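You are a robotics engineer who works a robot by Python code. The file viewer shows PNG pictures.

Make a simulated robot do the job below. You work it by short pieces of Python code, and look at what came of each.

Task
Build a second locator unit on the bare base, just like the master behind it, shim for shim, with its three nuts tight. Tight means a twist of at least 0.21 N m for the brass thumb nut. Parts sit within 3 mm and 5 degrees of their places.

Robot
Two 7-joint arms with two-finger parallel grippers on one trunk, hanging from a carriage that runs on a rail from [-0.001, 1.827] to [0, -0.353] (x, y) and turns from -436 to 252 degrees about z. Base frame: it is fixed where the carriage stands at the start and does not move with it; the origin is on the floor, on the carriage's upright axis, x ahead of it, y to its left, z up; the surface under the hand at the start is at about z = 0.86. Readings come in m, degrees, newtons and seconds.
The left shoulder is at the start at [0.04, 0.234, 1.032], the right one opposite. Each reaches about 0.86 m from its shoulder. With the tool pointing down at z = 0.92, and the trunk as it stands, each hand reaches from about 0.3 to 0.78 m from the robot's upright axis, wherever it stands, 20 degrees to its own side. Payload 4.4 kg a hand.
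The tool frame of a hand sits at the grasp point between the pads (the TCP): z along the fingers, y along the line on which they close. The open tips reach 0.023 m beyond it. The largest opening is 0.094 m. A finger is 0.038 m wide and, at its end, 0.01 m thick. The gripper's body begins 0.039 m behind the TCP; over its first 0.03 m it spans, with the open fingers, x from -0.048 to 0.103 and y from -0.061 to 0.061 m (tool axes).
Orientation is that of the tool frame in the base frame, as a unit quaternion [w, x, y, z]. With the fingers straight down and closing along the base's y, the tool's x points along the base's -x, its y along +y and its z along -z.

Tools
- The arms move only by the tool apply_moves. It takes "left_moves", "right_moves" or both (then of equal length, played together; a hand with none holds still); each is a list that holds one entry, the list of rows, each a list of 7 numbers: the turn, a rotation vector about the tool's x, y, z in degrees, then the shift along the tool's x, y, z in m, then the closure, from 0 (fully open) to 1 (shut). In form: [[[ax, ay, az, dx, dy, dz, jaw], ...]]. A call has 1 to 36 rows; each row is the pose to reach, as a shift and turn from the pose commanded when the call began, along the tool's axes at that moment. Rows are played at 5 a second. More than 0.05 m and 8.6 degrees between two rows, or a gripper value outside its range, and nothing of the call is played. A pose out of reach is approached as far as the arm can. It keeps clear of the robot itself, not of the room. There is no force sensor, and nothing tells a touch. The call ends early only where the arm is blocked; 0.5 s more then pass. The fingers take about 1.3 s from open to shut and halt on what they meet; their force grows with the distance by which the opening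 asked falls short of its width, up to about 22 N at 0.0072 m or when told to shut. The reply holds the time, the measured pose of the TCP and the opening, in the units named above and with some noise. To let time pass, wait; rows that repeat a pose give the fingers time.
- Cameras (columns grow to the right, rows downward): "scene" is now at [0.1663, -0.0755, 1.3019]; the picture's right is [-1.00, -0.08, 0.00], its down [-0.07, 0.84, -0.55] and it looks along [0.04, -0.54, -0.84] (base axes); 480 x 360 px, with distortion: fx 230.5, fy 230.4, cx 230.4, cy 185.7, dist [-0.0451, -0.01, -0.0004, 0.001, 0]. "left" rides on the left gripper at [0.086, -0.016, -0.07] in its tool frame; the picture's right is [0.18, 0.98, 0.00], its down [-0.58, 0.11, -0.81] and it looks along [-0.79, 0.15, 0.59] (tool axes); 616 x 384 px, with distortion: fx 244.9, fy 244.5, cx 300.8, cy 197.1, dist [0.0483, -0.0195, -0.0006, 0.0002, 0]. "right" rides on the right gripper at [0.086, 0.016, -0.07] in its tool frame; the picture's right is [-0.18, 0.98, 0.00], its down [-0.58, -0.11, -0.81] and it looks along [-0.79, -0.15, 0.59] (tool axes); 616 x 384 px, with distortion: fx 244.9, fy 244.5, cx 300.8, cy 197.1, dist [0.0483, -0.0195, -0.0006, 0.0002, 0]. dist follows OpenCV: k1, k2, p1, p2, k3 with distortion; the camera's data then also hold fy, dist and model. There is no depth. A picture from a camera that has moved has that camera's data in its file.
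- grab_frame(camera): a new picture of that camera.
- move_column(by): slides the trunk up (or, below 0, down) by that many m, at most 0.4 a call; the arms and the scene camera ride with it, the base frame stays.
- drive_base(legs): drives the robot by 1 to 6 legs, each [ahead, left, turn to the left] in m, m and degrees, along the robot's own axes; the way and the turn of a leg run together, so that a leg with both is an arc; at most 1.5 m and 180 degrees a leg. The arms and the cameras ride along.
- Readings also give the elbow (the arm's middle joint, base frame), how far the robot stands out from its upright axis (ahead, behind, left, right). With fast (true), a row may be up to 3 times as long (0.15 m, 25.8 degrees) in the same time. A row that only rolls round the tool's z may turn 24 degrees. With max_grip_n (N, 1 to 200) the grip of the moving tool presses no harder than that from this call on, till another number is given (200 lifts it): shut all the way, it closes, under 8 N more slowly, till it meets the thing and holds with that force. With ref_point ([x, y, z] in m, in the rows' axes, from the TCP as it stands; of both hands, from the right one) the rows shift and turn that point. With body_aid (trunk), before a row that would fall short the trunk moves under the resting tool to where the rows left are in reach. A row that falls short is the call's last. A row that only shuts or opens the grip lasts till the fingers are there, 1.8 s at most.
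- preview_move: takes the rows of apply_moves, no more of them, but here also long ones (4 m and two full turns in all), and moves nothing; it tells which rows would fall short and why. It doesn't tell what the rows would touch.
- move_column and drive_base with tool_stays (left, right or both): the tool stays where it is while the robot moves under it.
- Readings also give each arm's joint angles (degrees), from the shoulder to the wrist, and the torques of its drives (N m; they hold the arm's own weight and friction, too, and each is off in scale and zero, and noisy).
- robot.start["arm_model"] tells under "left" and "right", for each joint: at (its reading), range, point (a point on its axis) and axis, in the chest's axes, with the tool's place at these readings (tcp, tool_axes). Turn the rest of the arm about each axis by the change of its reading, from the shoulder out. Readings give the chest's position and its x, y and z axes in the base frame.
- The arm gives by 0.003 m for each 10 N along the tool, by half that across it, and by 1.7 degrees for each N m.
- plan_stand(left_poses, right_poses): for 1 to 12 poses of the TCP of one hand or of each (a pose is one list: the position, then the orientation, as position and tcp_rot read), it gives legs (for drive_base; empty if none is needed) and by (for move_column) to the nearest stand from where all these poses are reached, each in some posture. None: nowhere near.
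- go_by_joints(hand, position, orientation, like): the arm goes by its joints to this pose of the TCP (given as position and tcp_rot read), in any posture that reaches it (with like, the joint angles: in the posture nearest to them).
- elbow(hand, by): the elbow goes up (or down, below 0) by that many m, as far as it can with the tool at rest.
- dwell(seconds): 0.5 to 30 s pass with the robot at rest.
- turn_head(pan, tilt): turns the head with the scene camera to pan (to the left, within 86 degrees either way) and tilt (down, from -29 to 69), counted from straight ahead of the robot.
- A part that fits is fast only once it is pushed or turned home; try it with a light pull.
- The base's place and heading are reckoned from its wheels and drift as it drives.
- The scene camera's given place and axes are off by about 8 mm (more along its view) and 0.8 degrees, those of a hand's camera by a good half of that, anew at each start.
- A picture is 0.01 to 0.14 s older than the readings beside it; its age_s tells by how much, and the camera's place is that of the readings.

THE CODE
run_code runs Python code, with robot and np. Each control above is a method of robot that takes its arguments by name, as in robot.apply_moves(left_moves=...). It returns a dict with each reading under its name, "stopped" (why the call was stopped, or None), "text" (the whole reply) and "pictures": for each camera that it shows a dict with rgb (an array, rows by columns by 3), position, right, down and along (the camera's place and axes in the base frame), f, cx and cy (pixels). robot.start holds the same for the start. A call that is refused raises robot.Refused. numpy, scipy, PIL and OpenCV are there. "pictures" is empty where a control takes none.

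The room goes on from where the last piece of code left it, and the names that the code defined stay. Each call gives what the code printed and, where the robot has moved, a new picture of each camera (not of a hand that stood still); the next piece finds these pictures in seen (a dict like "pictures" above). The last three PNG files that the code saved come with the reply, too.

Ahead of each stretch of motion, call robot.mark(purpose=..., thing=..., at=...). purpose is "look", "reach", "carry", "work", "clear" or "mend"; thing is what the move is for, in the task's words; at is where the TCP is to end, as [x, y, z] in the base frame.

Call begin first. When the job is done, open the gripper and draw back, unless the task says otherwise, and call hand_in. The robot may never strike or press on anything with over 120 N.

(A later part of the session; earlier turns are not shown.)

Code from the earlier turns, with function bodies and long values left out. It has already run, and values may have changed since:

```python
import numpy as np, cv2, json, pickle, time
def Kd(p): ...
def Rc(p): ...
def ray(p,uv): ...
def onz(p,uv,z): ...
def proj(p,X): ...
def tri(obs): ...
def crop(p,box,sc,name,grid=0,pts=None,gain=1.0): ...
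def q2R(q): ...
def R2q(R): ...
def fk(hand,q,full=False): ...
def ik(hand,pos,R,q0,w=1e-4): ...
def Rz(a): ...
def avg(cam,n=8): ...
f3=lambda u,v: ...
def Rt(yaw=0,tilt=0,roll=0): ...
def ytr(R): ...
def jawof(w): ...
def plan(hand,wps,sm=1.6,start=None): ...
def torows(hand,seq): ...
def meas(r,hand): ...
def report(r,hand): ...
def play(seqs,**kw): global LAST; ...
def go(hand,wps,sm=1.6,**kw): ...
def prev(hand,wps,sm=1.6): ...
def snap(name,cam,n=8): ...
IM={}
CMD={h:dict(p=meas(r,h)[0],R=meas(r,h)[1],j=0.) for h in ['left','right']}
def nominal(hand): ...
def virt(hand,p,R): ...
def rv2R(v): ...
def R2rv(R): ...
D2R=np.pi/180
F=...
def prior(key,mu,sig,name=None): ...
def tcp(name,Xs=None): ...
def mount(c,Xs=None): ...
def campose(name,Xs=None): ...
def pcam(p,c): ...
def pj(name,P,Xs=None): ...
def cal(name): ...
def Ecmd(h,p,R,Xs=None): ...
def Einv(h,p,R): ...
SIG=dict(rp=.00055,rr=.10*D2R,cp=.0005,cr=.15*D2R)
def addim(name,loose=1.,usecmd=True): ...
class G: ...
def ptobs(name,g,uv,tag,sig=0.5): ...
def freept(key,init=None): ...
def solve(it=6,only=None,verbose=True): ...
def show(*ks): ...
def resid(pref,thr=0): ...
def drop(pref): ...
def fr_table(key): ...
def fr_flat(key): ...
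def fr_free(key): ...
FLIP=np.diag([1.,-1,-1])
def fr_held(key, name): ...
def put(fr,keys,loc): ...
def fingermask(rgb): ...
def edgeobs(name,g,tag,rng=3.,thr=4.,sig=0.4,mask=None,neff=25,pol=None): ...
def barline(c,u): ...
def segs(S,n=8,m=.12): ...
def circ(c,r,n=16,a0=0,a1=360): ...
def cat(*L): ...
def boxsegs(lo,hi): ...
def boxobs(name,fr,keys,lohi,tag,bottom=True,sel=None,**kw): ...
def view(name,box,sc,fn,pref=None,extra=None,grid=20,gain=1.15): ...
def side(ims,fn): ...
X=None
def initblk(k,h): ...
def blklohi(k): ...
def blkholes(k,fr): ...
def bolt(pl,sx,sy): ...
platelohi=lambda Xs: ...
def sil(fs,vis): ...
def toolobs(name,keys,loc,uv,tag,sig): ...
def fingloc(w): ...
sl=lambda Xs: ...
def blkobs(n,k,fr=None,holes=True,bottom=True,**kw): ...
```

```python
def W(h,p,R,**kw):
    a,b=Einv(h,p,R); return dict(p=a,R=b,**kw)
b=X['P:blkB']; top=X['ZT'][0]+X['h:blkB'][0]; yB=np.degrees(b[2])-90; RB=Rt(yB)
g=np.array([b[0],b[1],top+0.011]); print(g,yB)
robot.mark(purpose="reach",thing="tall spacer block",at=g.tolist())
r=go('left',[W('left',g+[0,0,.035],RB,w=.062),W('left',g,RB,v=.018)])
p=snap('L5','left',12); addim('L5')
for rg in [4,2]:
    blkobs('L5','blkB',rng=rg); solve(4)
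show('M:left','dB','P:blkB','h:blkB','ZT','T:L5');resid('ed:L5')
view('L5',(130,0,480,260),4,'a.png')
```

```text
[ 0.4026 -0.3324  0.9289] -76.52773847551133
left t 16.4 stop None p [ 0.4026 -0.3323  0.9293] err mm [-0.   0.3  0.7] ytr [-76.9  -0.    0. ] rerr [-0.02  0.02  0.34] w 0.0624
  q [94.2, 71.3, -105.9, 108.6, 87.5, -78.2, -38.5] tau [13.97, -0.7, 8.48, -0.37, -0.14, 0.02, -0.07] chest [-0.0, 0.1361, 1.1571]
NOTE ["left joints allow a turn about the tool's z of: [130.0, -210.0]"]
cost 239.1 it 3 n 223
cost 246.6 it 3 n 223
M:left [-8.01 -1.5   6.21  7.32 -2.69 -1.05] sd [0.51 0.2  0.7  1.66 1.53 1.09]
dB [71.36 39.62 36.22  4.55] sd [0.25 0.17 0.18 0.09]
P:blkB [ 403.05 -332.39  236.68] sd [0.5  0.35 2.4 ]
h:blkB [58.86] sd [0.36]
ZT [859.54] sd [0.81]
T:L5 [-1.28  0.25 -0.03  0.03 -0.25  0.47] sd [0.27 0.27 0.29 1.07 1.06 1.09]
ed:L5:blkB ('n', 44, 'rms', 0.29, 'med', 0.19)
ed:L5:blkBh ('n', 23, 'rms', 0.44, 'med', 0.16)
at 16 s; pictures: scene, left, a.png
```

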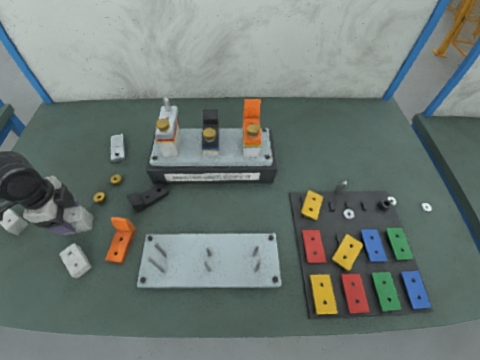

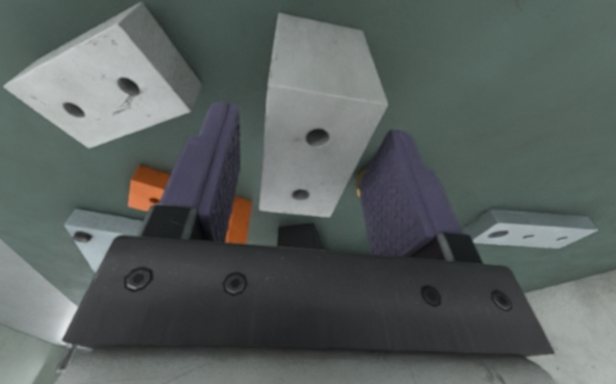

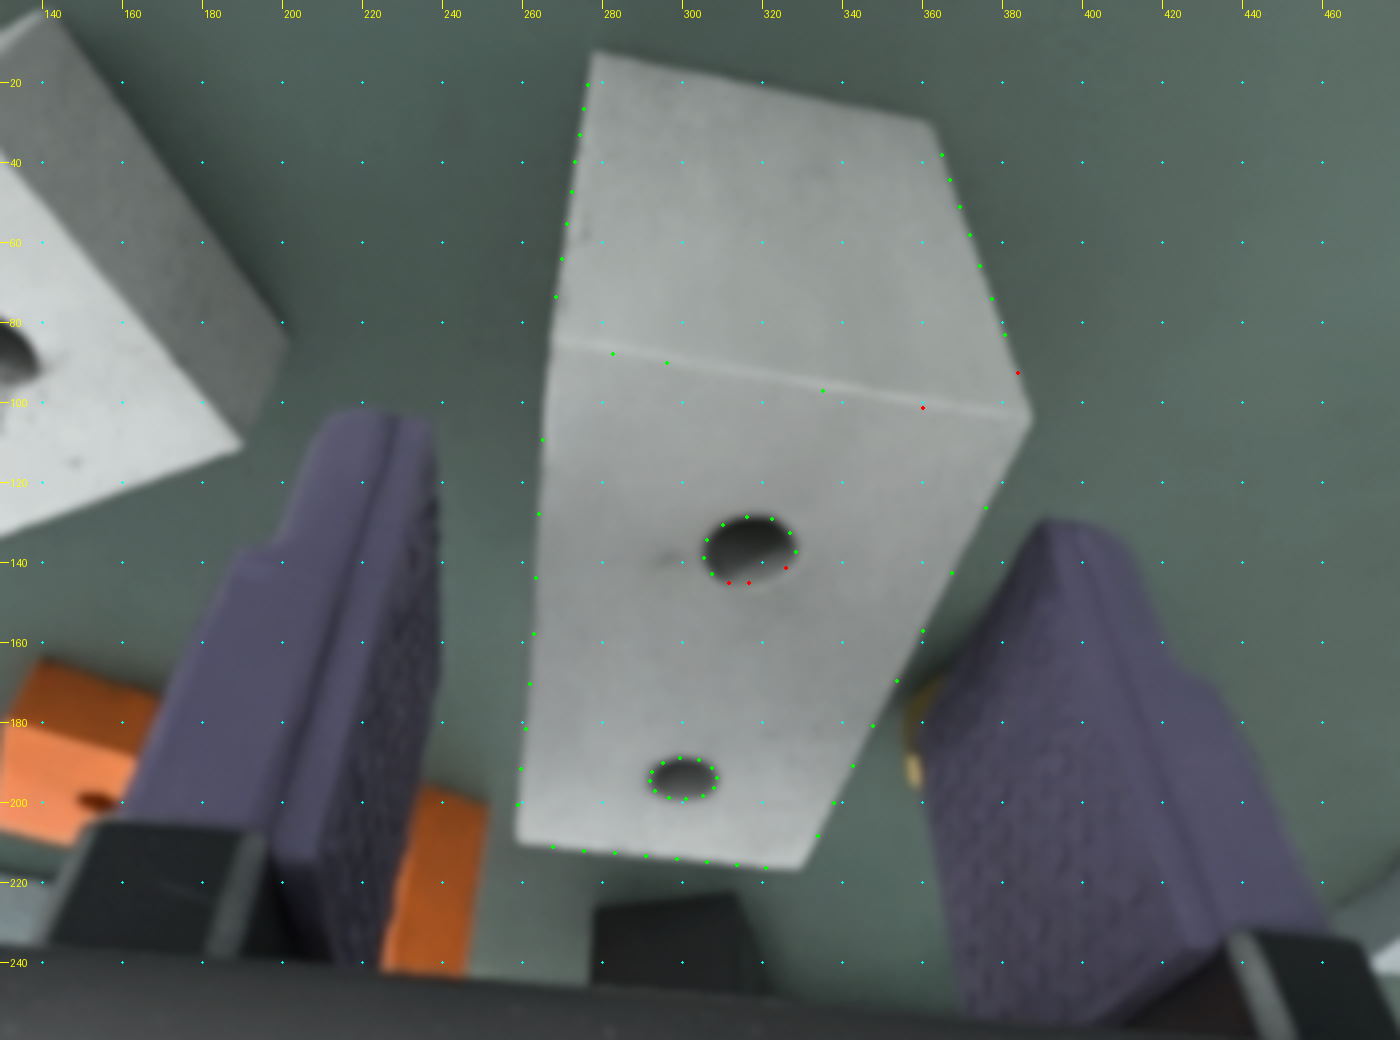

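```python
def corners(fr,lohi):
    t,R=fr.f(X);lo,hi=lohi(X);return np.array([[x,y,z] for x in(lo[0],hi[0]) for y in(lo[1],hi[1]) for z in(lo[2],hi[2])])@R.T+t
for rg in [5,2.5]:
    blkobs('L5','blkC',rng=rg); blkobs('L5','blkB',rng=rg); solve(4)
show('M:left','dB','P:blkB','h:blkB','h:blkC','ZT','T:L5');resid('ed:L5')
view('L5',(0,0,420,230),3.6,'a.png',extra=np.r_[corners(fr_table('P:blkB'),blklohi('blkB')),corners(fr_table('P:blkC'),blklohi('blkC'))])
r=go('left',[dict(j=1.,T=0.05)],sm=0.05)
```

```text
cost 265.7 it 3 n 223
cost 263.3 it 3 n 223
M:left [-8.23 -1.41  5.96 10.17 -3.07 -0.25] sd [0.5  0.2  0.7  1.58 1.48 1.09]
dB [71.42 39.61 36.08  4.48] sd [0.21 0.12 0.15 0.07]
P:blkB [ 403.18 -332.33  236.13] sd [0.49 0.35 2.43]
h:blkB [59.42] sd [0.27]
h:blkC [24.41] sd [0.22]
ZT [859.02] sd [0.78]
T:L5 [-1.29  0.29 -0.05  0.17 -0.87 -0.31] sd [0.27 0.27 0.29 0.96 1.01 0.93]
ed:L5:blkB ('n', 55, 'rms', 0.43, 'med', 0.16)
ed:L5:blkBh ('n', 24, 'rms', 0.5, 'med', 0.19)
ed:L5:blkC ('n', 69, 'rms', 0.41, 'med', 0.13)
ed:L5:blkCh ('n', 24, 'rms', 0.3, 'med', 0.11)
left t 17.4 stop None p [ 0.4017 -0.3334  0.929 ] err mm [-0.9 -0.8  0.4] ytr [-76.45  -0.     0.  ] rerr [-0.02  0.02 -0.11] w 0.04
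  q [94.1, 71.3, -105.9, 108.6, 87.4, -78.2, -38.0] tau [13.72, -1.21, 8.55, -0.97, -0.13, -0.02, -0.06] chest [-0.0, 0.1362, 1.157]
NOTE ["left joints allow a turn about the tool's z of: [130.0, -210.0]"]
at 17 s; pictures: scene, left, a.png
```

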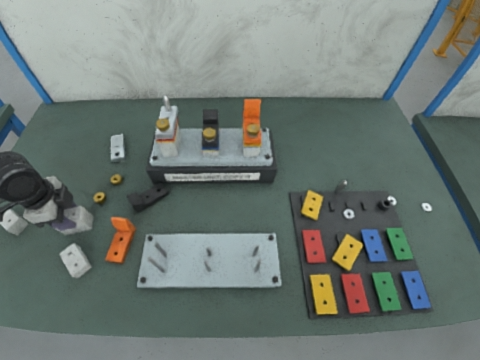

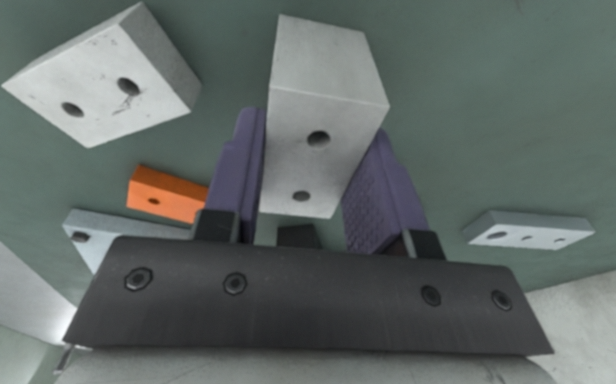

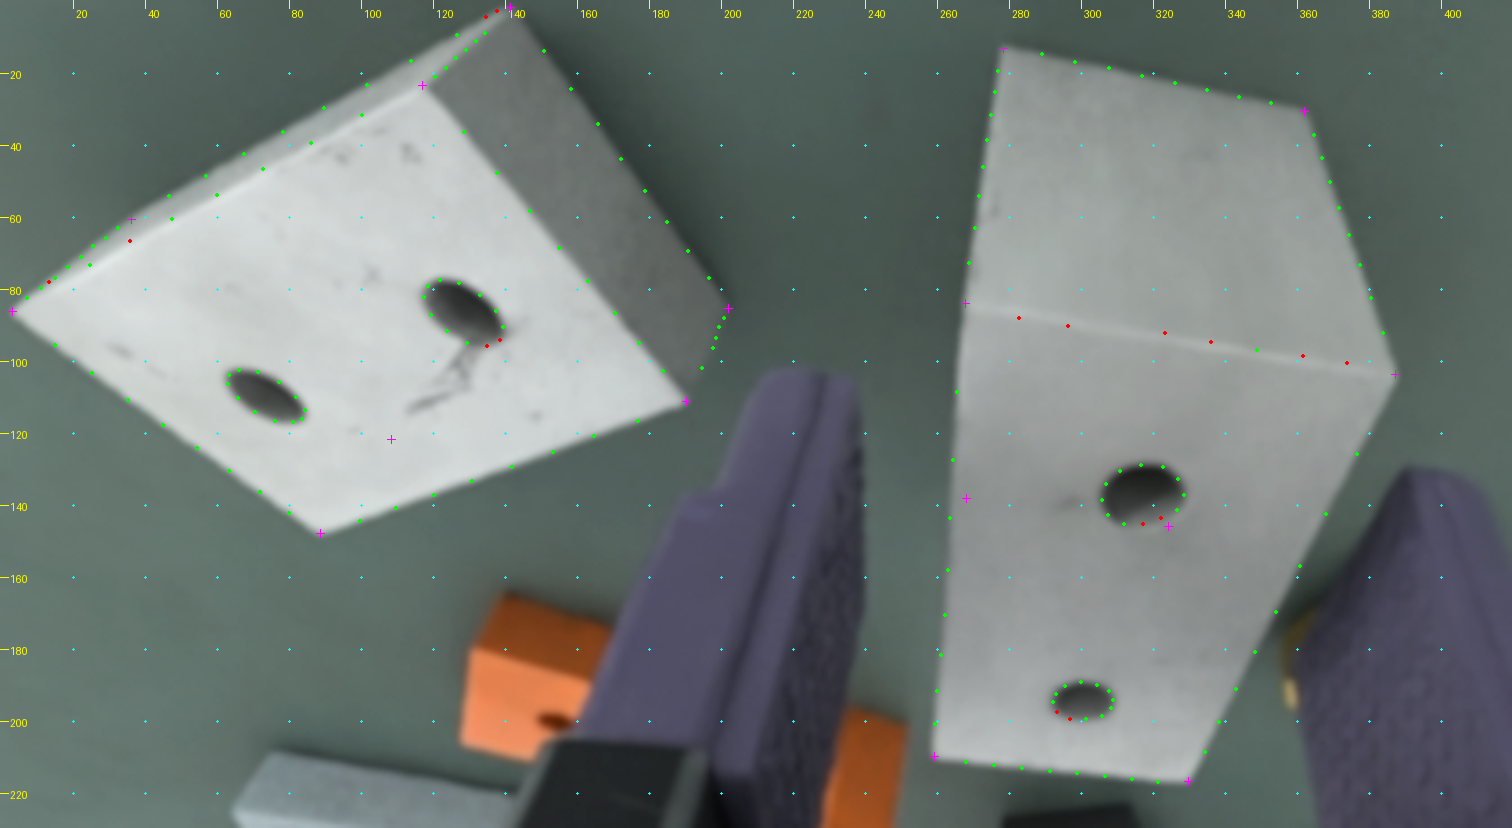

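```python
p=snap('L6','left',12)
# studs: plate frame; dS=[pitch, y stud, y dowel, r stud, r dowel, x0]
prior('dS',[.1,.026,-.010,.004,.004,0.],[.003,.005,.005,.001,.001,.002]); prior('hS',[.106,.072,.088,.085,.05,.065],.005)
F['sp']=dict(keys=['dS','dB'],f=lambda Xs:np.array([Xs['dS'][1]-Xs['dS'][2]-Xs['dB'][2]])/.0001,rob=0)
def studloc(Xs,i,d,z): return [Xs['dS'][5]+(1-i)*Xs['dS'][0],Xs['dS'][1+d],z]
def studpt(i,d,top,pl='plate'): return put(fr_flat('P:'+pl),['dS','hS'],lambda Xs:studloc(Xs,i,d,Xs['hS'][i+3*d] if top else 0))
for (i,d),(b_,t_) in {(0,0):((145.5,256),(122.8,236.3)),(0,1):((149,237),(132.3,218.5)),(1,0):((203.3,255.7),(199,241.5)),(1,1):((204.3,237.3),(201.5,225.8)),(2,0):((261.2,255),(268.7,238.3)),(2,1):((259,236.2),(264.3,223.2))}.items():
    ptobs('S1',studpt(i,d,0),b_,'sb%d%d'%(i,d),sig=.8);ptobs('S1',studpt(i,d,1),t_,'st%d%d'%(i,d),sig=.8)
for i in range(3):
    g_=studpt(i,0,1,'mplate');F['link:mnut%d'%i]=dict(keys=g_.keys+['p:mnut%d'%(i+1)],f=(lambda g,k:lambda Xs:(g.f(Xs)[0]-Xs[k])/.001)(g_,'p:mnut%d'%(i+1)),rob=0)
prior('dB',[.072,.040,.036,.0045],[.0005,.0003,.0003,.001])
solve(6);show('dS','hS','P:plate','dB');resid('pt:S1:s')
def simview(h,p,R,P,base):
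    mt,mR=mount(h);uv=pcam(IM[base],(np.asarray(P)-(p+R@mt))@(R@mR));return uv
ST=np.array([studpt(i,d,t).f(X)[0] for i in range(3) for d in(0,1) for t in(0,1)]);print(ST)
PC=corners(fr_flat('P:plate'),platelohi)[1::2]
ims=[]
for pp,yy in [((.235,-.20,1.068),-25),((.24,-.215,1.068),-10),((.23,-.19,1.068),0)]:
    ims.append(crop(IM['L6'],(0,0,616,384),1,None,pts=simview('left',np.array(pp),Rt(yy),np.r_[ST,PC],'L6')))
side(ims,'a.png')
```

```text
cost 270.3 it 5 n 235
dS [104.76  28.06  -8.     4.     4.     0.03] sd [0.51 0.52 0.53 1.   1.   0.44]
hS [105.76  74.18  87.73  86.41  51.99  62.6 ] sd [1.51 1.66 1.73 2.32 2.97 2.9 ]
P:plate [  50.24 -241.64  877.07    5.28] sd [0.7  0.79 1.32 2.08]
dB [71.55 39.69 36.07  4.46] sd [0.18 0.11 0.13 0.07]
pt:S1:sb00 [0.4  0.08]
pt:S1:st00 [-0.07 -0.3 ]
pt:S1:sb01 [0.12 0.03]
pt:S1:st01 [ 0.38 -0.18]
pt:S1:sb10 [0.15 0.01]
pt:S1:st10 [-0.43  1.14]
pt:S1:sb11 [-0.01 -0.73]
pt:S1:st11 [-0.19  0.29]
pt:S1:sb20 [ 0.18 -0.11]
pt:S1:st20 [-0.51  0.45]
pt:S1:sb21 [ 0.79 -0.39]
pt:S1:st21 [-0.39 -0.4 ]
[[ 0.1549 -0.213   0.8771]
 [ 0.1549 -0.213   0.9828]
 [ 0.1551 -0.2491  0.8771]
 [ 0.1551 -0.2491  0.9635]
 [ 0.0501 -0.2136  0.8771]
 [ 0.0501 -0.2136  0.9512]
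 [ 0.0503 -0.2496  0.8771]
 [ 0.0503 -0.2496  0.9291]
 [-0.0546 -0.2141  0.8771]
 [-0.0546 -0.2141  0.9648]
 [-0.0544 -0.2502  0.8771]
 [-0.0544 -0.2502  0.9397]]
at 17 s; pictures: a.png
```

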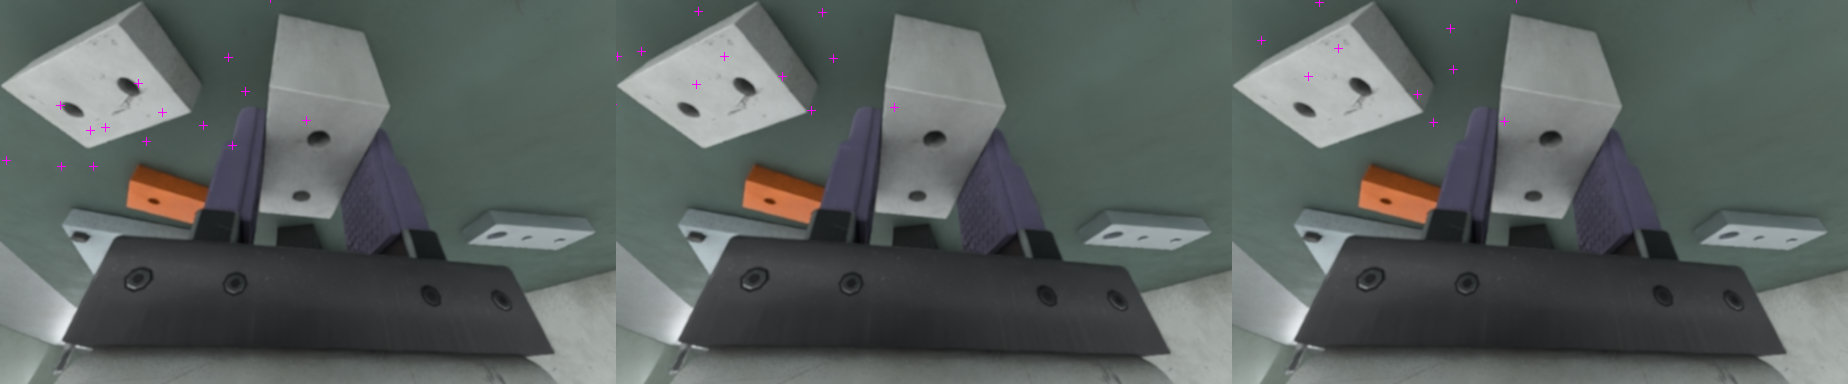

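```python
c=CMD['left'];st=np.array([.235,-.212,1.064])
robot.mark(purpose="carry",thing="tall spacer block",at=[0.155,-0.231,0.948])
r=go('left',[dict(p=c['p']+[0,0,.04],v=.025),dict(p=[.35,-.295,1.03],R=Rt(-52),v=.035),W('left',st,Rt(-4),v=.035)])
p=snap('L7','left',16); addim('L7'); snap('S7','scene')
view('L7',(0,0,420,230),3.8,'a.png',extra=np.r_[ST,PC])
```

```text
left t 20.5 stop None p [ 0.2343 -0.2123  1.0639] err mm [-0.5 -0.3  0.1] ytr [-4.3   0.08 -0.08] rerr [-0.11 -0.08  0.33] w 0.04
  q [109.3, 61.7, -98.0, 138.5, 102.6, -89.3, 72.9] tau [16.13, -2.96, 9.96, -3.58, -0.02, 0.0, -0.13] chest [-0.0006, 0.1357, 1.1591]
NOTE ["left joints allow a turn about the tool's z of: [240.0, -100.0]"]
at 20 s; pictures: scene, left, a.png
```

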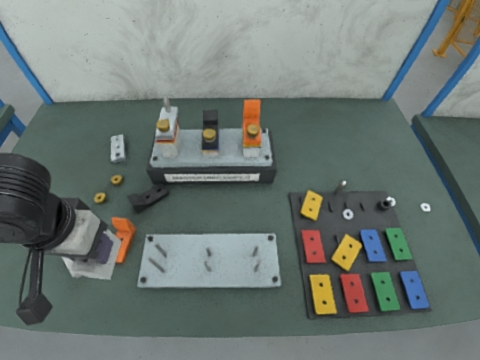

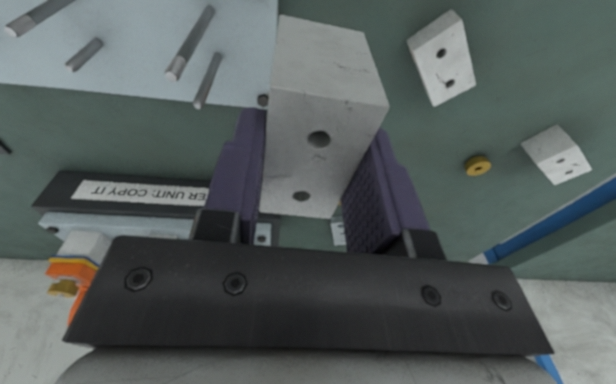

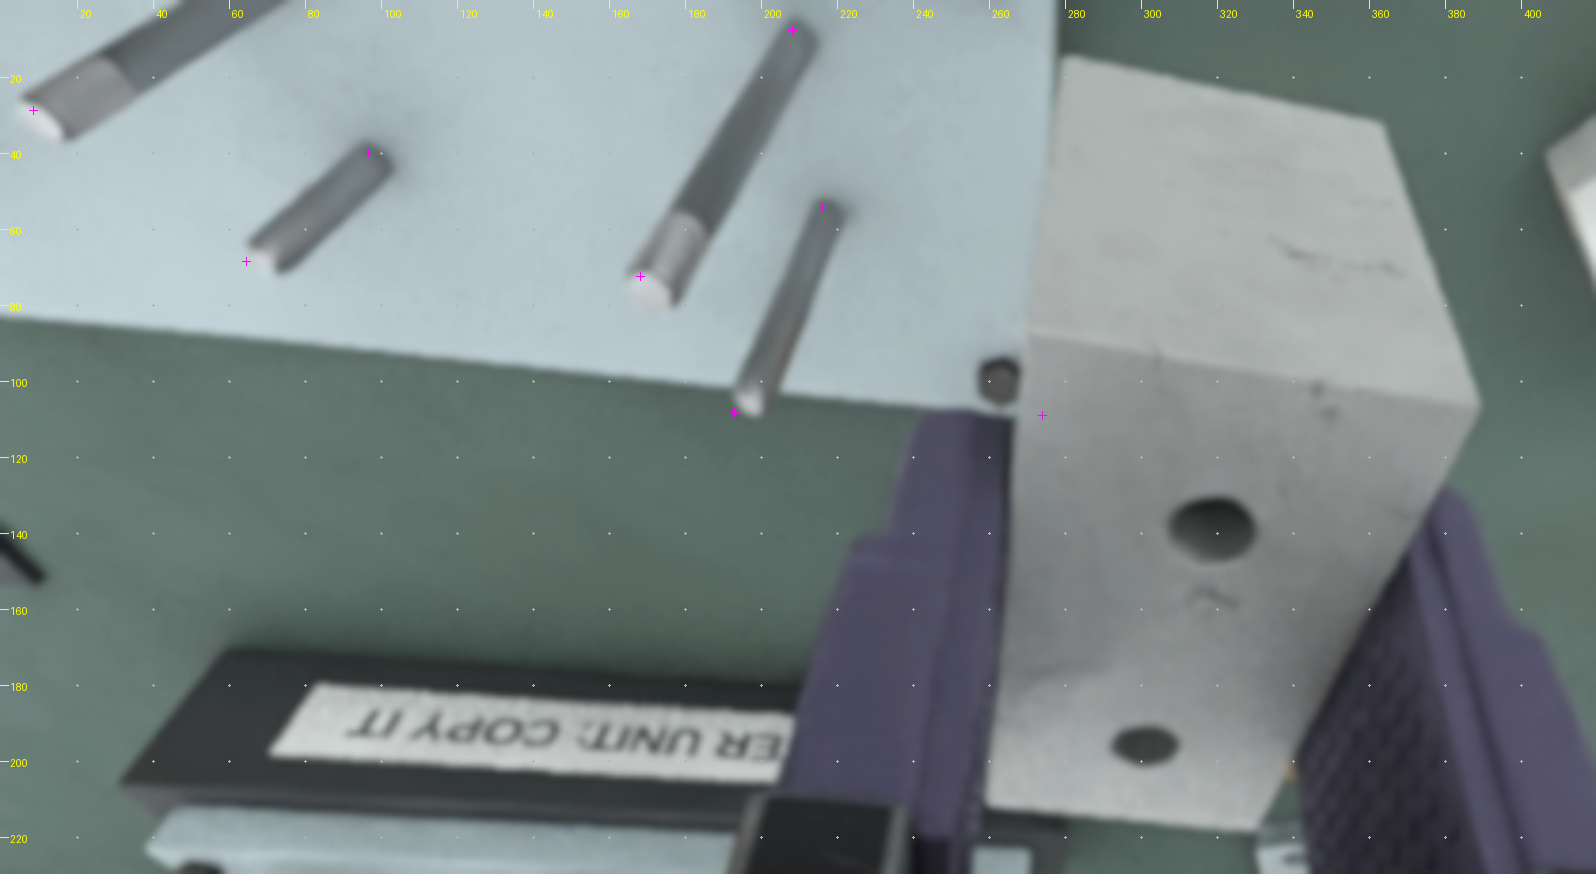

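```python
def studgeo(name,i,d,z0=.004,z1=None,pl='plate',n=10):
    fr=fr_flat('P:'+pl);t,R=fr.f(X);cl=R.T@(campose(name)[0]-t);c=np.array(studloc(X,i,d,0));v=(cl-c)[:2];D=np.linalg.norm(v);v/=D;nn=np.array([-v[1],v[0]])
    def loc(Xs):
        c=np.array(studloc(Xs,i,d,0));r=Xs['dS'][3+d];s=r/D;h=(Xs['hS'][i+3*d]-.003) if z1 is None else z1
        S=[[np.r_[c[:2]+r*(s*v+sg*np.sqrt(1-s*s)*nn),z] for z in(z0,h)] for sg in(-1,1)]
        return cat(segs(S,n,.04))
    return put(fr,['dS','hS'],loc)
def studobs(name,i,d,rng=3,z0=.004,**kw): return edgeobs(name,studgeo(name,i,d,z0),'stud%d%d'%(i,d),rng=rng,neff=12,**kw)
def topsel(fs,vis): return (2,1) in fs and sil(fs,vis)
ptobs('L7',studpt(0,0,1),(170.3,76.3),'st00',sig=.6);ptobs('L7',studpt(1,0,1),(10.8,31.8),'st10',sig=.8)
ptobs('L7',studpt(0,1,1),(196.3,106),'st01',sig=1.2);ptobs('L7',studpt(1,1,1),(67.8,68.3),'st11',sig=1.2)
ptobs('L7',studpt(0,0,0),(209.3,9),'sb00',sig=1);ptobs('L7',studpt(0,1,0),(217.3,55.5),'sb01',sig=1);ptobs('L7',studpt(1,1,0),(98,42),'sb11',sig=1)
ptobs('L7',bolt('plate',1,-1),(262.6,100.6),'bBL',sig=.7)
ptobs('L7',freept('p:nut3'),(479.5,168.5),'nut3',sig=1.)
solve(5)
def heldinit(key,k,name):
    t,R=tcp(name);a,b=fr_table('P:'+k).f(X)
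    if (R.T@b)[0,0]<0: b=b@Rz(180)
    X[key]=np.r_[R.T@(a-t),R2rv(R.T@b@FLIP)];X[key][1]=0;X[key][3]=0;X[key][5]=0
    prior(key,X[key].copy(),[.002,.0003,.002,.003,.02,.003])
heldinit('G:blkB','blkB','L5');show('G:blkB')
for rg in [3,2]:
    for i in(0,1):
        for d in(0,1): studobs('L7',i,d,rng=rg)
    boxobs('L7',fr_flat('P:plate'),['dP'],platelohi,'plate',rng=rg,sel=topsel,mask=lambda u,v:u<185 or (u>270 and v<12))
    blkobs('L7','blkC',rng=rg);blkobs('L7','blkA',rng=rg+1,sel=sil)
    blkobs('L7','blkB',fr=fr_held('G:blkB','L7'),rng=rg,sel=sil)
    solve(5)
show('M:left','dS','hS','P:plate','dB','G:blkB','T:L7','E:left','ZT','B:left');resid('ed:L7');resid('pt:L7')
ST=np.array([studpt(i,d,t).f(X)[0] for i in range(3) for d in(0,1) for t in(0,1)])
view('L7',(0,0,300,130),5.3,'a.png',extra=ST);view('L7',(250,0,616,230),4.3,'b.png')
```

```text
cost 293.3 it 4 n 241
G:blkB [ 0.8   0.   69.45  0.   -0.02  0.  ] sd [ 0.  0.  0.  0. -0.  0.]
cost 343.3 it 4 n 247
cost 342.0 it 4 n 247
M:left [-7.84 -1.39  5.85  9.41 -3.88  0.49] sd [0.4  0.17 0.59 1.28 1.1  0.92]
dS [105.22  27.03  -8.95   3.88   4.11  -0.01] sd [0.3  0.31 0.33 0.05 0.07 0.36]
hS [107.39  74.91  87.74  83.12  50.27  61.74] sd [0.85 0.83 1.6  1.4  1.32 2.9 ]
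P:plate [  50.71 -241.71  877.42    4.05] sd [0.49 0.6  0.95 1.63]
dB [71.53 39.68 36.02  4.41] sd [0.16 0.09 0.1  0.05]
G:blkB [ 0.71 -0.2  68.51  1.97 -2.   -0.87] sd [0.35 0.15 0.59 2.1  2.58 2.19]
T:L7 [-0.67 -0.67 -0.09  0.83  0.75 -1.28] sd [0.3  0.28 0.29 0.98 0.91 0.9 ]
E:left [ 0.19  0.3  -0.02 -0.86 -0.88 -0.98] sd [0.31 0.4  0.4  1.15 1.   0.99]
ZT [859.4] sd [0.62]
B:left [438.58] sd [67.98]
ed:L7:stud00 ('n', 20, 'rms', 0.18, 'med', 0.11)
ed:L7:stud01 ('n', 19, 'rms', 0.16, 'med', 0.13)
ed:L7:stud10 ('n', 14, 'rms', 0.15, 'med', 0.12)
ed:L7:stud11 ('n', 20, 'rms', 0.09, 'med', 0.09)
ed:L7:plate [-0.13 -0.22 -0.06  0.15  0.24]
ed:L7:blkC ('n', 72, 'rms', 0.57, 'med', 0.19)
ed:L7:blkCh ('n', 24, 'rms', 0.28, 'med', 0.17)
ed:L7:blkA ('n', 48, 'rms', 0.12, 'med', 0.08)
ed:L7:blkAh ('n', 24, 'rms', 0.33, 'med', 0.31)
ed:L7:blkB ('n', 32, 'rms', 0.49, 'med', 0.07)
ed:L7:blkBh ('n', 23, 'rms', 0.46, 'med', 0.15)
pt:L7:st00 [ 0.46 -0.21]
pt:L7:st10 [-0.07 -0.35]
pt:L7:st01 [0.14 0.94]
pt:L7:st11 [0.39 0.63]
pt:L7:sb00 [0.99 0.39]
pt:L7:sb01 [0.62 0.07]
pt:L7:sb11 [ 0.75 -0.57]
pt:L7:bBL [-0.06 -0.16]
pt:L7:nut3 [-1.4  -0.28]
at 20 s; pictures: a.png, b.png
```

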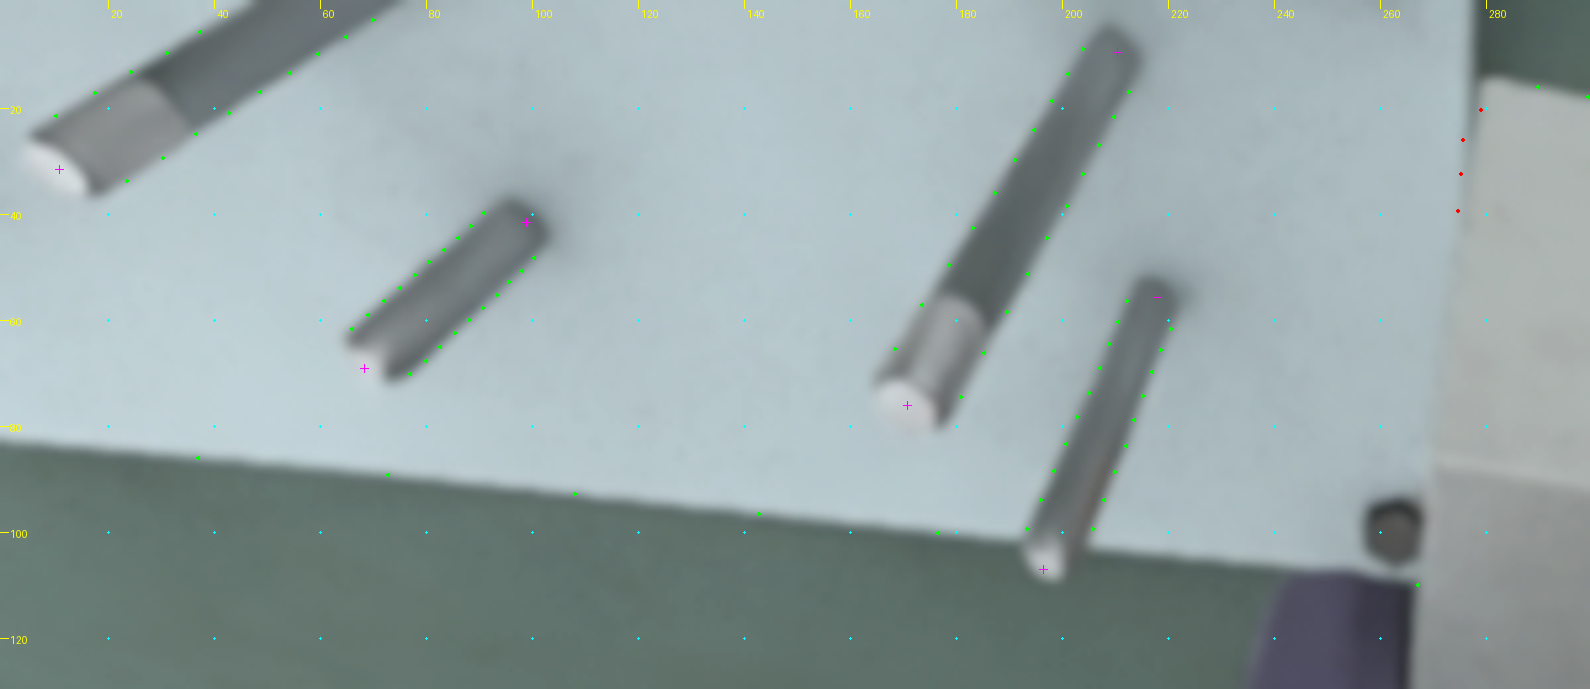

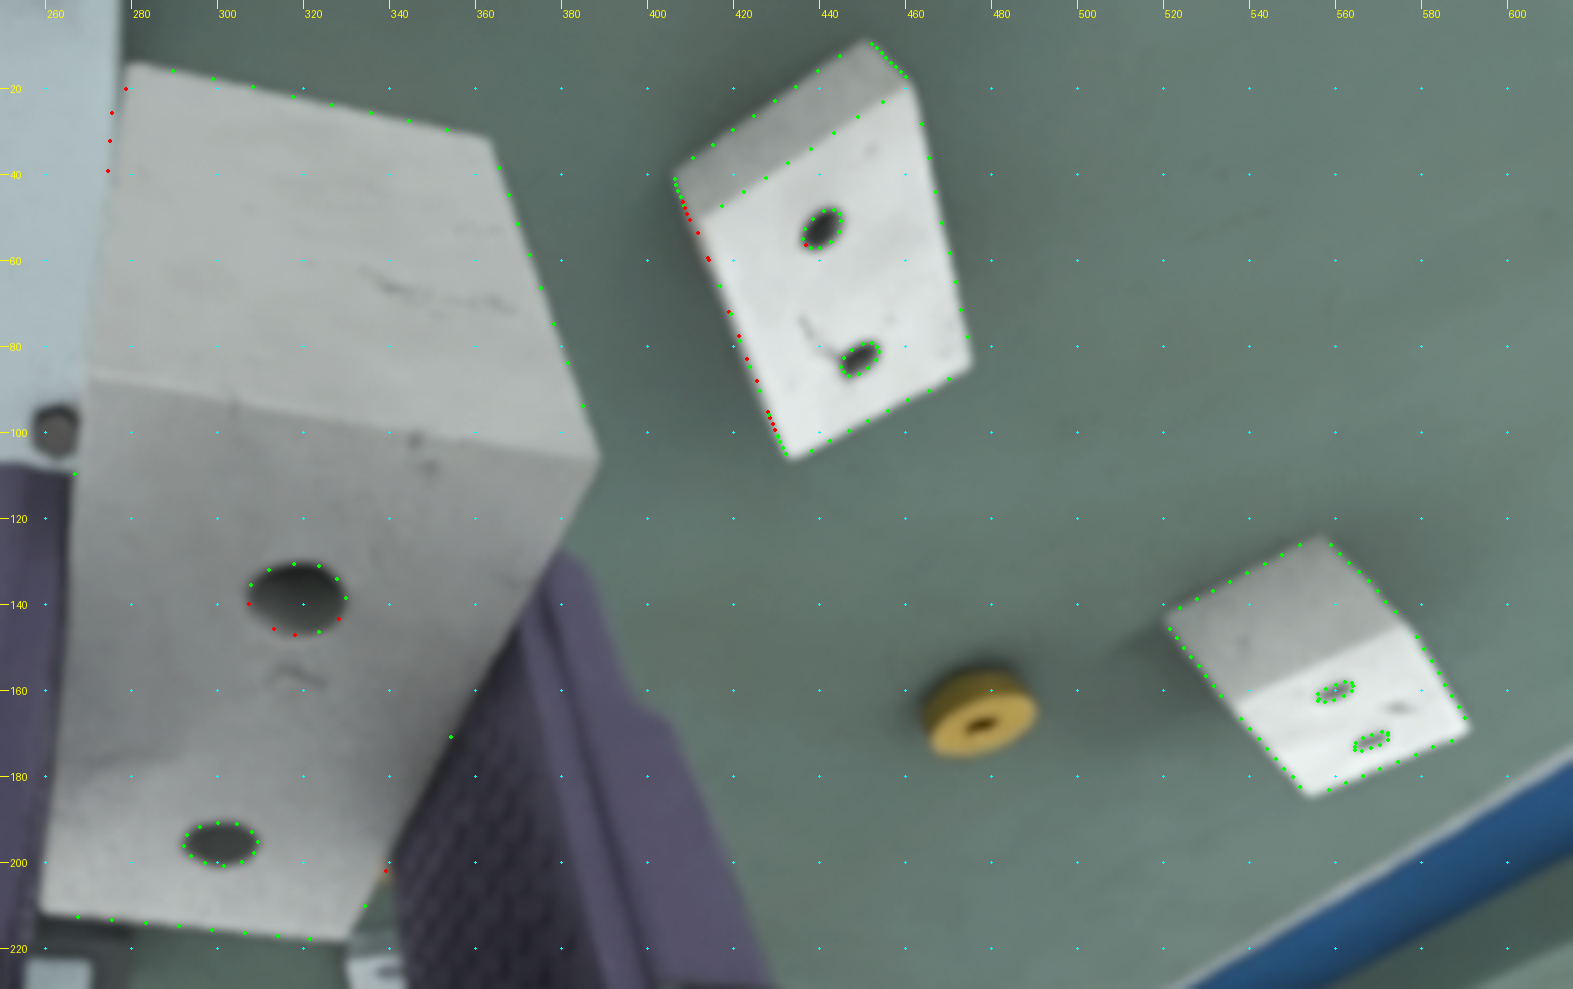

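```python
SIG['cr']=np.array([.12,.12,.35])*D2R
def station(i,z,d=None):
    t,R=fr_flat('P:plate').f(X);y=(X['dS'][1]+X['dS'][2])/2 if d is None else X['dS'][1+d]
    return t+R@np.array([X['dS'][5]+(1-i)*X['dS'][0],y,z]),R@Rz(90)
def tcpfor(key,t,R):
    a=X[key];Rg=rv2R(a[3:])@FLIP;Rt_=R@Rg.T;return t-Rt_@a[:3],Rt_
pT,RT=tcpfor('G:blkB',*station(0,X['hS'][0]+.003));print(pT,ytr(RT))
r=go('left',[W('left',pT+[0,0,.004],RT,v=.03),W('left',pT,RT,v=.005)])
p=snap('L8','left',16); addim('L8')
for rg in [3,2]:
    for i in(1,2):
        for d in(0,1): studobs('L8',i,d,rng=rg)
    boxobs('L8',fr_flat('P:plate'),['dP'],platelohi,'plate',rng=rg,sel=topsel,mask=lambda u,v:u<215 or u>392)
    blkobs('L8','blkC',rng=rg,sel=sil);blkobs('L8','blkA',rng=rg,sel=sil)
    blkobs('L8','blkB',fr=fr_held('G:blkB','L8'),rng=rg,sel=sil,mask=lambda u,v:u>285 or v>115)
    solve(5)
show('M:left','dS','hS','P:plate','G:blkB','T:L8','E:left');resid('ed:L8')
def misfit(name,key,i,h=0):
    t,R=fr_held(key,name).f(X);out=[]
    for d,s in((0,1),(1,-1)):
        out.append((t+R@np.array([s*X['dB'][2]/2,0,h])-studpt(i,d,1).f(X)[0])*1000)
    print('hole - pin tip (mm):',np.round(out,2).tolist(),'tilt',np.round(np.degrees(R[:2,2]),2))
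misfit('L8','G:blkB',0)
view('L8',(0,0,616,260),2.6,'a.png',extra=ST)
```

```text
[ 0.156  -0.2331  1.0563] [ 0.1823 -0.1148 -0.1128]
left t 22.8 stop None p [ 0.1565 -0.2331  1.0569] err mm [0.7 0.2 0.6] ytr [ 0.   -0.08 -0.08] rerr [-0.02 -0.08  0.24] w 0.04
  q [108.7, 46.3, -99.4, 133.1, 102.3, -84.6, 86.2] tau [20.48, -2.19, 11.32, -3.58, 0.01, -0.05, -0.11] chest [-0.0, 0.136, 1.1581]
NOTE ["left joints allow a turn about the tool's z of: [260.0, -90.0]"]
cost 378.1 it 4 n 253
cost 377.9 it 4 n 253
M:left [-7.94 -1.44  5.97  9.34 -3.1   0.09] sd [0.39 0.16 0.59 1.19 0.98 0.88]
dS [105.27  27.15  -8.82   3.86   4.04  -0.13] sd [0.27 0.3  0.32 0.05 0.05 0.35]
hS [107.29  74.86  87.71  83.07  50.25  61.78] sd [0.84 0.83 1.6  1.4  1.32 2.88]
P:plate [  50.74 -241.93  877.46    3.76] sd [0.43 0.55 0.91 1.44]
G:blkB [ 0.73 -0.19 68.58  2.37 -1.12 -0.03] sd [0.33 0.14 0.57 1.85 2.07 1.92]
T:L8 [-0.82  0.03  0.54 -0.8   0.92  0.24] sd [0.25 0.25 0.25 0.95 0.75 0.75]
E:left [ 0.4   0.33 -0.01 -0.78 -0.82 -1.04] sd [0.28 0.4  0.34 0.93 0.84 1.18]
ed:L8:stud11 ('n', 20, 'rms', 0.15, 'med', 0.12)
ed:L8:stud21 [0.06 0.04 0.05 0.16 0.17]
ed:L8:plate [ 0.01 -0.    0.01  0.11  0.22]
ed:L8:blkC ('n', 46, 'rms', 0.26, 'med', 0.09)
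ed:L8:blkCh ('n', 24, 'rms', 0.2, 'med', 0.09)
ed:L8:blkA ('n', 33, 'rms', 0.4, 'med', 0.11)
ed:L8:blkAh ('n', 24, 'rms', 0.43, 'med', 0.4)
ed:L8:blkB ('n', 21, 'rms', 0.17, 'med', 0.06)
ed:L8:blkBh ('n', 24, 'rms', 0.5, 'med', 0.2)
hole - pin tip (mm): [[1.06, 0.32, 2.88], [0.97, 0.28, 27.05]] tilt [ 0.01 -0.1 ]
at 23 s; pictures: scene, left, a.png
```

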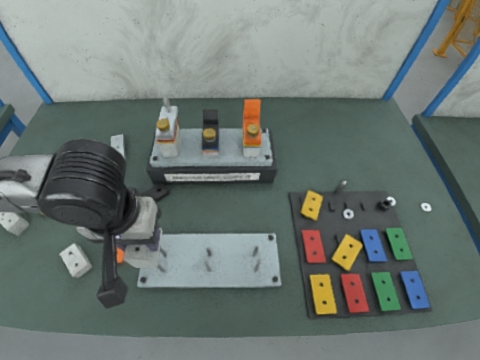

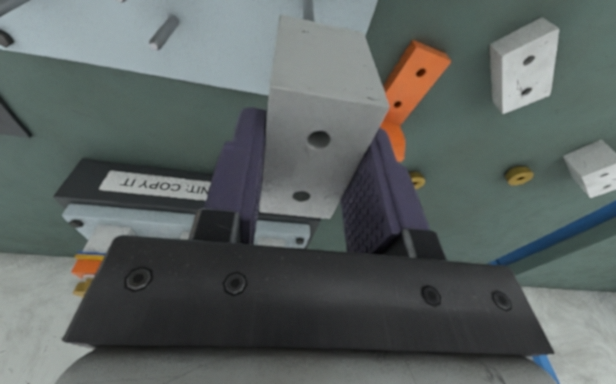

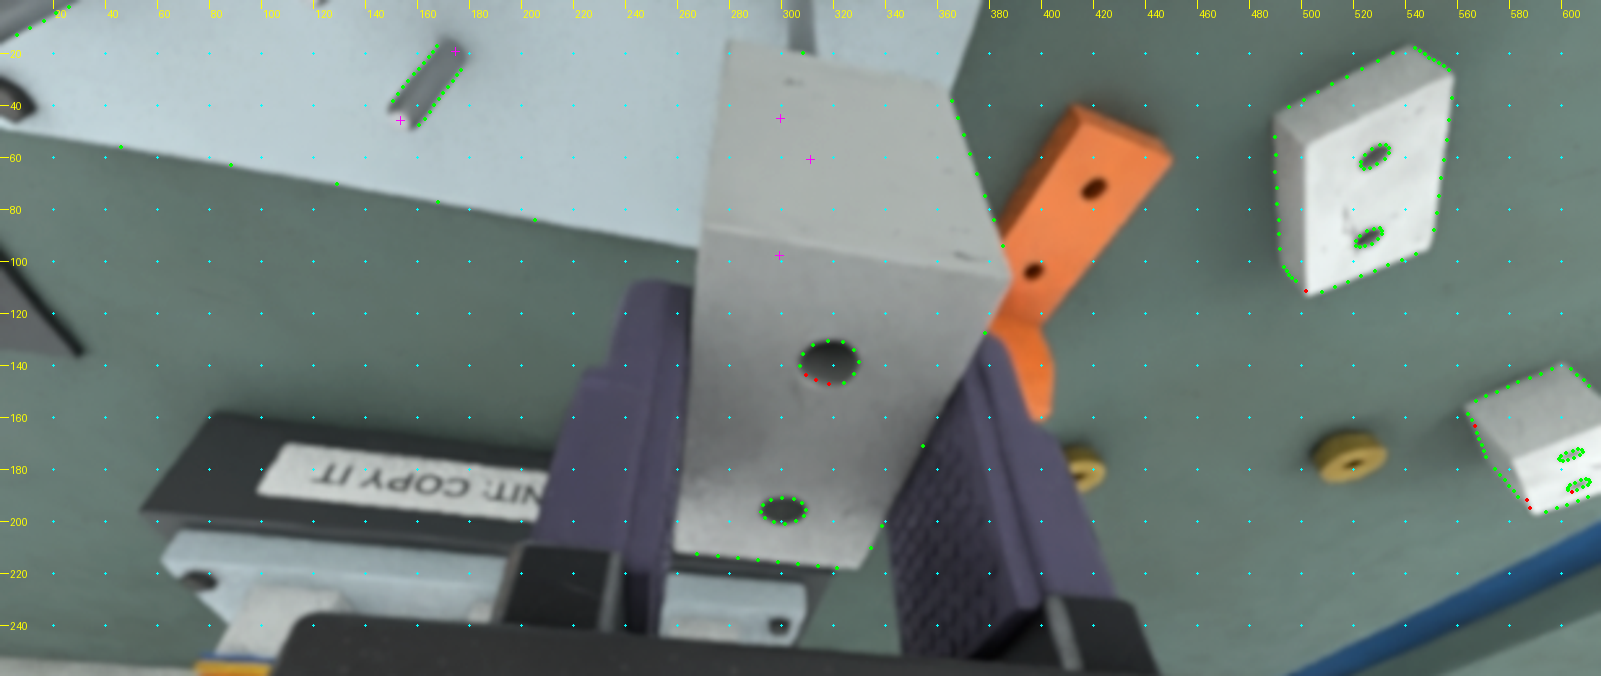

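```python
edgeobs('L8',studgeo('L8',0,0,.012,.05,n=24),'stud00',rng=2.5,neff=10,mask=lambda u,v:v<16)
solve(4);resid('ed:L8:stud');misfit('L8','G:blkB',0)
def corr(name,key,t,R,gain=1.):
    """commanded pose that moves the tool from where it is in picture `name` to the pose that puts the held thing at t,R"""
    pT,RT=tcpfor(key,t,R);p0,R0_=tcp(name);c=IM[name]['cmd']
    return dict(p=c['p']+(pT-p0),R=RT@R0_.T@c['R'])
w=corr('L8','G:blkB',*station(0,X['hS'][0]+.002));print((w['p']-CMD['left']['p'])*1000,ytr(w['R']))
r=go('left',[dict(w,v=.002),dict(p=w['p']-[0,0,.0065],v=.002)],sm=.6)
def track(name,key,k,i,studs,**kw):
    p=snap(name,'left',16); addim(name,usecmd=False)
    for rg in [3,2]:
        for i_,d in studs: studobs(name,i_,d,rng=rg)
        boxobs(name,fr_flat('P:plate'),['dP'],platelohi,'plate',rng=rg,sel=topsel,mask=lambda u,v:u<215 or u>392)
        blkobs(name,'blkC',rng=rg,sel=sil)
        blkobs(name,k,fr=fr_held(key,name),rng=rg,sel=sil,mask=lambda u,v:u>285 or v>115)
        solve(4,only=['T:'+name,key])
X['G:blkB2']=X['G:blkB'].copy();prior('G:blkB2',X['G:blkB'].copy(),[.001,.0003,.002,.01,.03,.003])
track('L9','G:blkB2','blkB',0,[(1,1)]);show('G:blkB2');misfit('L9','G:blkB2',0);resid('ed:L9')
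```

```text
cost 383.2 it 3 n 253
ed:L8:stud11 ('n', 20, 'rms', 0.15, 'med', 0.1)
ed:L8:stud21 [0.13 0.12 0.13 0.24 0.25]
ed:L8:stud00 ('n', 37, 'rms', 0.27, 'med', 0.21)
hole - pin tip (mm): [[1.31, 0.61, 3.13], [1.23, 0.58, 27.35]] tilt [ 0.01 -0.1 ]
[-1.282  -0.4822 -1.0936] [ 0.3538 -0.0688 -0.0735]
left t 24.2 stop None p [ 0.154  -0.233   1.0489] err mm [-0.5  0.8  0.2] ytr [ 0.   -0.16 -0.16] rerr [-0.09  0.09  0.35] w 0.04
  q [107.8, 45.9, -99.9, 132.9, 101.3, -84.1, 86.5] tau [19.41, -1.71, 10.77, -3.06, -0.3, 0.27, -0.01] chest [0.0001, 0.1362, 1.158]
NOTE ["left joints allow a turn about the tool's z of: [260.0, -90.0]"]
cost 22.3 it 2 n 12
cost 20.5 it 1 n 12
G:blkB2 [ 0.72 -0.24 68.6   3.81 -0.75  0.92] sd [0.14 0.18 0.12 3.09 2.23 2.23]
hole - pin tip (mm): [[-0.94, -0.09, -4.13], [-1.06, -0.12, 20.09]] tilt [-0.06 -0.1 ]
ed:L9:stud11 ('n', 20, 'rms', 0.1, 'med', 0.07)
ed:L9:plate [-0.02 -0.06  0.   -0.02  0.02]
ed:L9:blkC ('n', 48, 'rms', 0.25, 'med', 0.12)
ed:L9:blkCh ('n', 24, 'rms', 0.2, 'med', 0.11)
ed:L9:blkB ('n', 21, 'rms', 0.15, 'med', 0.07)
ed:L9:blkBh ('n', 24, 'rms', 0.51, 'med', 0.16)
at 24 s; pictures: scene, left
```

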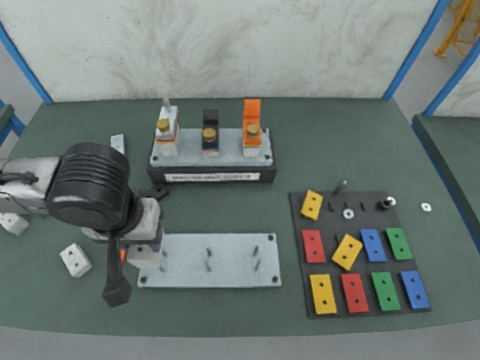

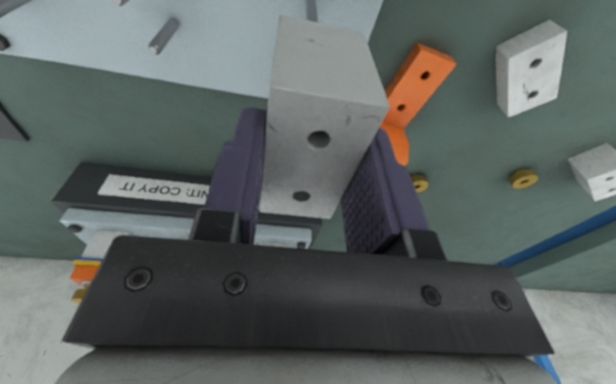

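```python
c=CMD['left'];p0=tcp('L9')[0];zseat=X['P:plate'][2]+X['G:blkB2'][2]
dz=p0[2]-zseat-.001;print(dz)
p1=c['p']+[.0007,0,-.008]
r=go('left',[dict(p=p1,v=.004),dict(p=p1-[0,0,.02],v=.006),dict(p=p1-[0,0,dz-.008-.008],v=.016),dict(p=p1-[0,0,dz-.008],v=.005)],sm=1.)
p=snap('L10','left',16)
```

```text
0.10198759402581914
left t 27.0 stop None p [ 0.1541 -0.2324  0.9487] err mm [-1.1  1.4  2. ] ytr [-0.   -0.   -0.16] rerr [-0.09 -0.07  0.35] w 0.04
  q [97.2, 45.0, -107.5, 133.3, 85.1, -77.6, 89.3] tau [18.47, -0.33, 9.67, -0.97, -0.34, 0.09, -0.02] chest [0.0, 0.1363, 1.1572]
NOTE ["left joints allow a turn about the tool's z of: [260.0, -80.0]"]
at 27 s; pictures: scene, left
```

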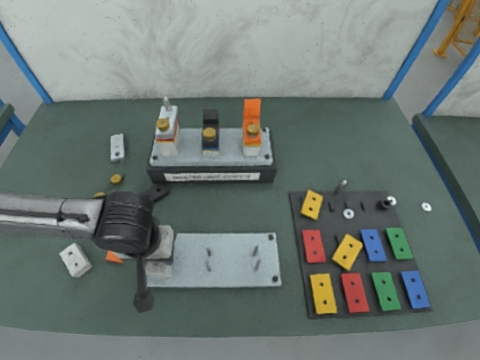

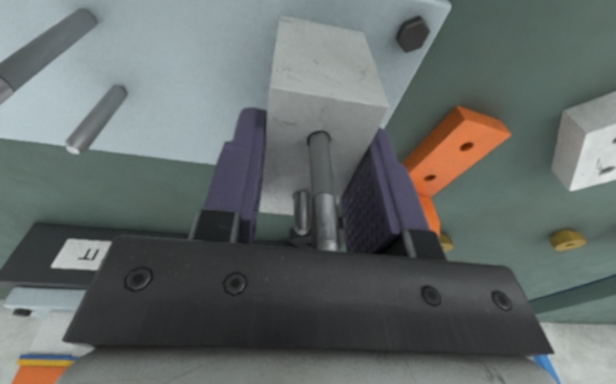

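```python
addim('L10',usecmd=False)
for k in ['pose:L9']: pass
X['G:blkB3']=X['G:blkB2'].copy();prior('G:blkB3',X['G:blkB2'].copy(),[.001,.0003,.002,.01,.03,.005])
n='L10'
for rg in [4,2.5,2]:
    studobs(n,1,0,rng=rg);studobs(n,1,1,rng=rg)
    edgeobs(n,studgeo(n,0,0,.066,.094),'stud00',rng=rg,neff=12);edgeobs(n,studgeo(n,0,1,.064,.074,n=5),'stud01',rng=rg,neff=6)
    def platetop(n,**kw):
        def loc(Xs):
            a,b=Xs['dP'][:2]/2;return cat(segs([[[-a,-b,0],[a,-b,0]],[[-a,b,0],[a,b,0]]],40,.03),segs([[[a,-b,0],[a,b,0]],[[-a,-b,0],[-a,b,0]]],16,.06))
        return edgeobs(n,put(fr_flat('P:plate'),['dP'],loc),'plate',**kw)
    platetop(n,rng=rg,mask=lambda u,v:u<210 or (u>392 and v<110 and v>8))
    blkobs(n,'blkC',rng=rg,sel=sil)
    blkobs(n,'blkB',fr=fr_held('G:blkB3',n),rng=rg,sel=sil,holes=False,mask=lambda u,v:not(288<u<345 and v>125))
    solve(4)
show('M:left','dS','hS','P:plate','G:blkB3','T:L10','E:left','ZT','dB');resid('ed:L10');misfit('L10','G:blkB3',0);misfit('L9','G:blkB2',0);misfit('L8','G:blkB',0)
print((tcp('L10')[0]-Ecmd('left',CMD['left']['p'],CMD['left']['R'])[0])*1000)
view('L10',(0,0,616,260),2.6,'a.png');view('L10',(250,100,400,260),6,'b.png')
```

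```text
cost 452.2 it 3 n 277
cost 450.0 it 3 n 277
cost 450.0 it 3 n 277
M:left [-8.11 -1.45  6.09  9.43 -2.88 -0.05] sd [0.35 0.15 0.53 0.98 0.86 0.78]
dS [105.4   26.97  -9.05   3.82   4.05  -0.09] sd [0.22 0.28 0.29 0.03 0.04 0.29]
hS [106.97  74.57  87.5   82.68  49.9   61.58] sd [0.75 0.78 1.57 1.35 1.29 2.87]
P:plate [  50.12 -241.86  877.43    3.45] sd [0.35 0.46 0.72 1.21]
G:blkB3 [ 0.42 -0.04 68.96 -1.43 -4.1   2.79] sd [0.29 0.16 0.53 2.68 4.5  3.31]
T:L10 [ 0.1   0.09  0.36  1.76 -2.04  0.73] sd [0.2  0.21 0.22 1.02 0.74 0.64]
E:left [ 0.27  0.43 -0.   -0.73 -0.63 -0.96] sd [0.27 0.39 0.33 0.93 0.83 1.18]
ZT [859.06] sd [0.53]
dB [71.48 39.63 36.06  4.38] sd [0.13 0.07 0.08 0.04]
ed:L10:stud10 ('n', 16, 'rms', 0.14, 'med', 0.09)
ed:L10:stud11 ('n', 20, 'rms', 0.12, 'med', 0.09)
ed:L10:stud00 ('n', 16, 'rms', 0.79, 'med', 0.41)
ed:L10:stud01 [-1.07 -0.96 -1.04 -0.98 -0.92  0.48  0.29  0.08 -0.04 -1.32]
ed:L10:plate ('n', 24, 'rms', 0.15, 'med', 0.07)
ed:L10:blkC ('n', 27, 'rms', 0.2, 'med', 0.14)
ed:L10:blkCh [ 0.06  0.14  0.27  0.42  1.1   0.09 -0.07  0.05  0.1   0.12 -0.36 -0.  ]
ed:L10:blkB ('n', 30, 'rms', 0.2, 'med', 0.15)
hole - pin tip (mm): [[-0.07, -0.13, -105.48], [-0.28, -0.16, -81.03]] tilt [-0.23  0.26]
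hole - pin tip (mm): [[-0.96, -0.11, -4.16], [-1.1, -0.14, 20.06]] tilt [-0.05 -0.11]
hole - pin tip (mm): [[1.35, 0.6, 3.08], [1.25, 0.57, 27.3]] tilt [ 0.02 -0.11]
[-0.4551  0.4556  1.2379]
at 27 s; pictures: a.png, b.png
```

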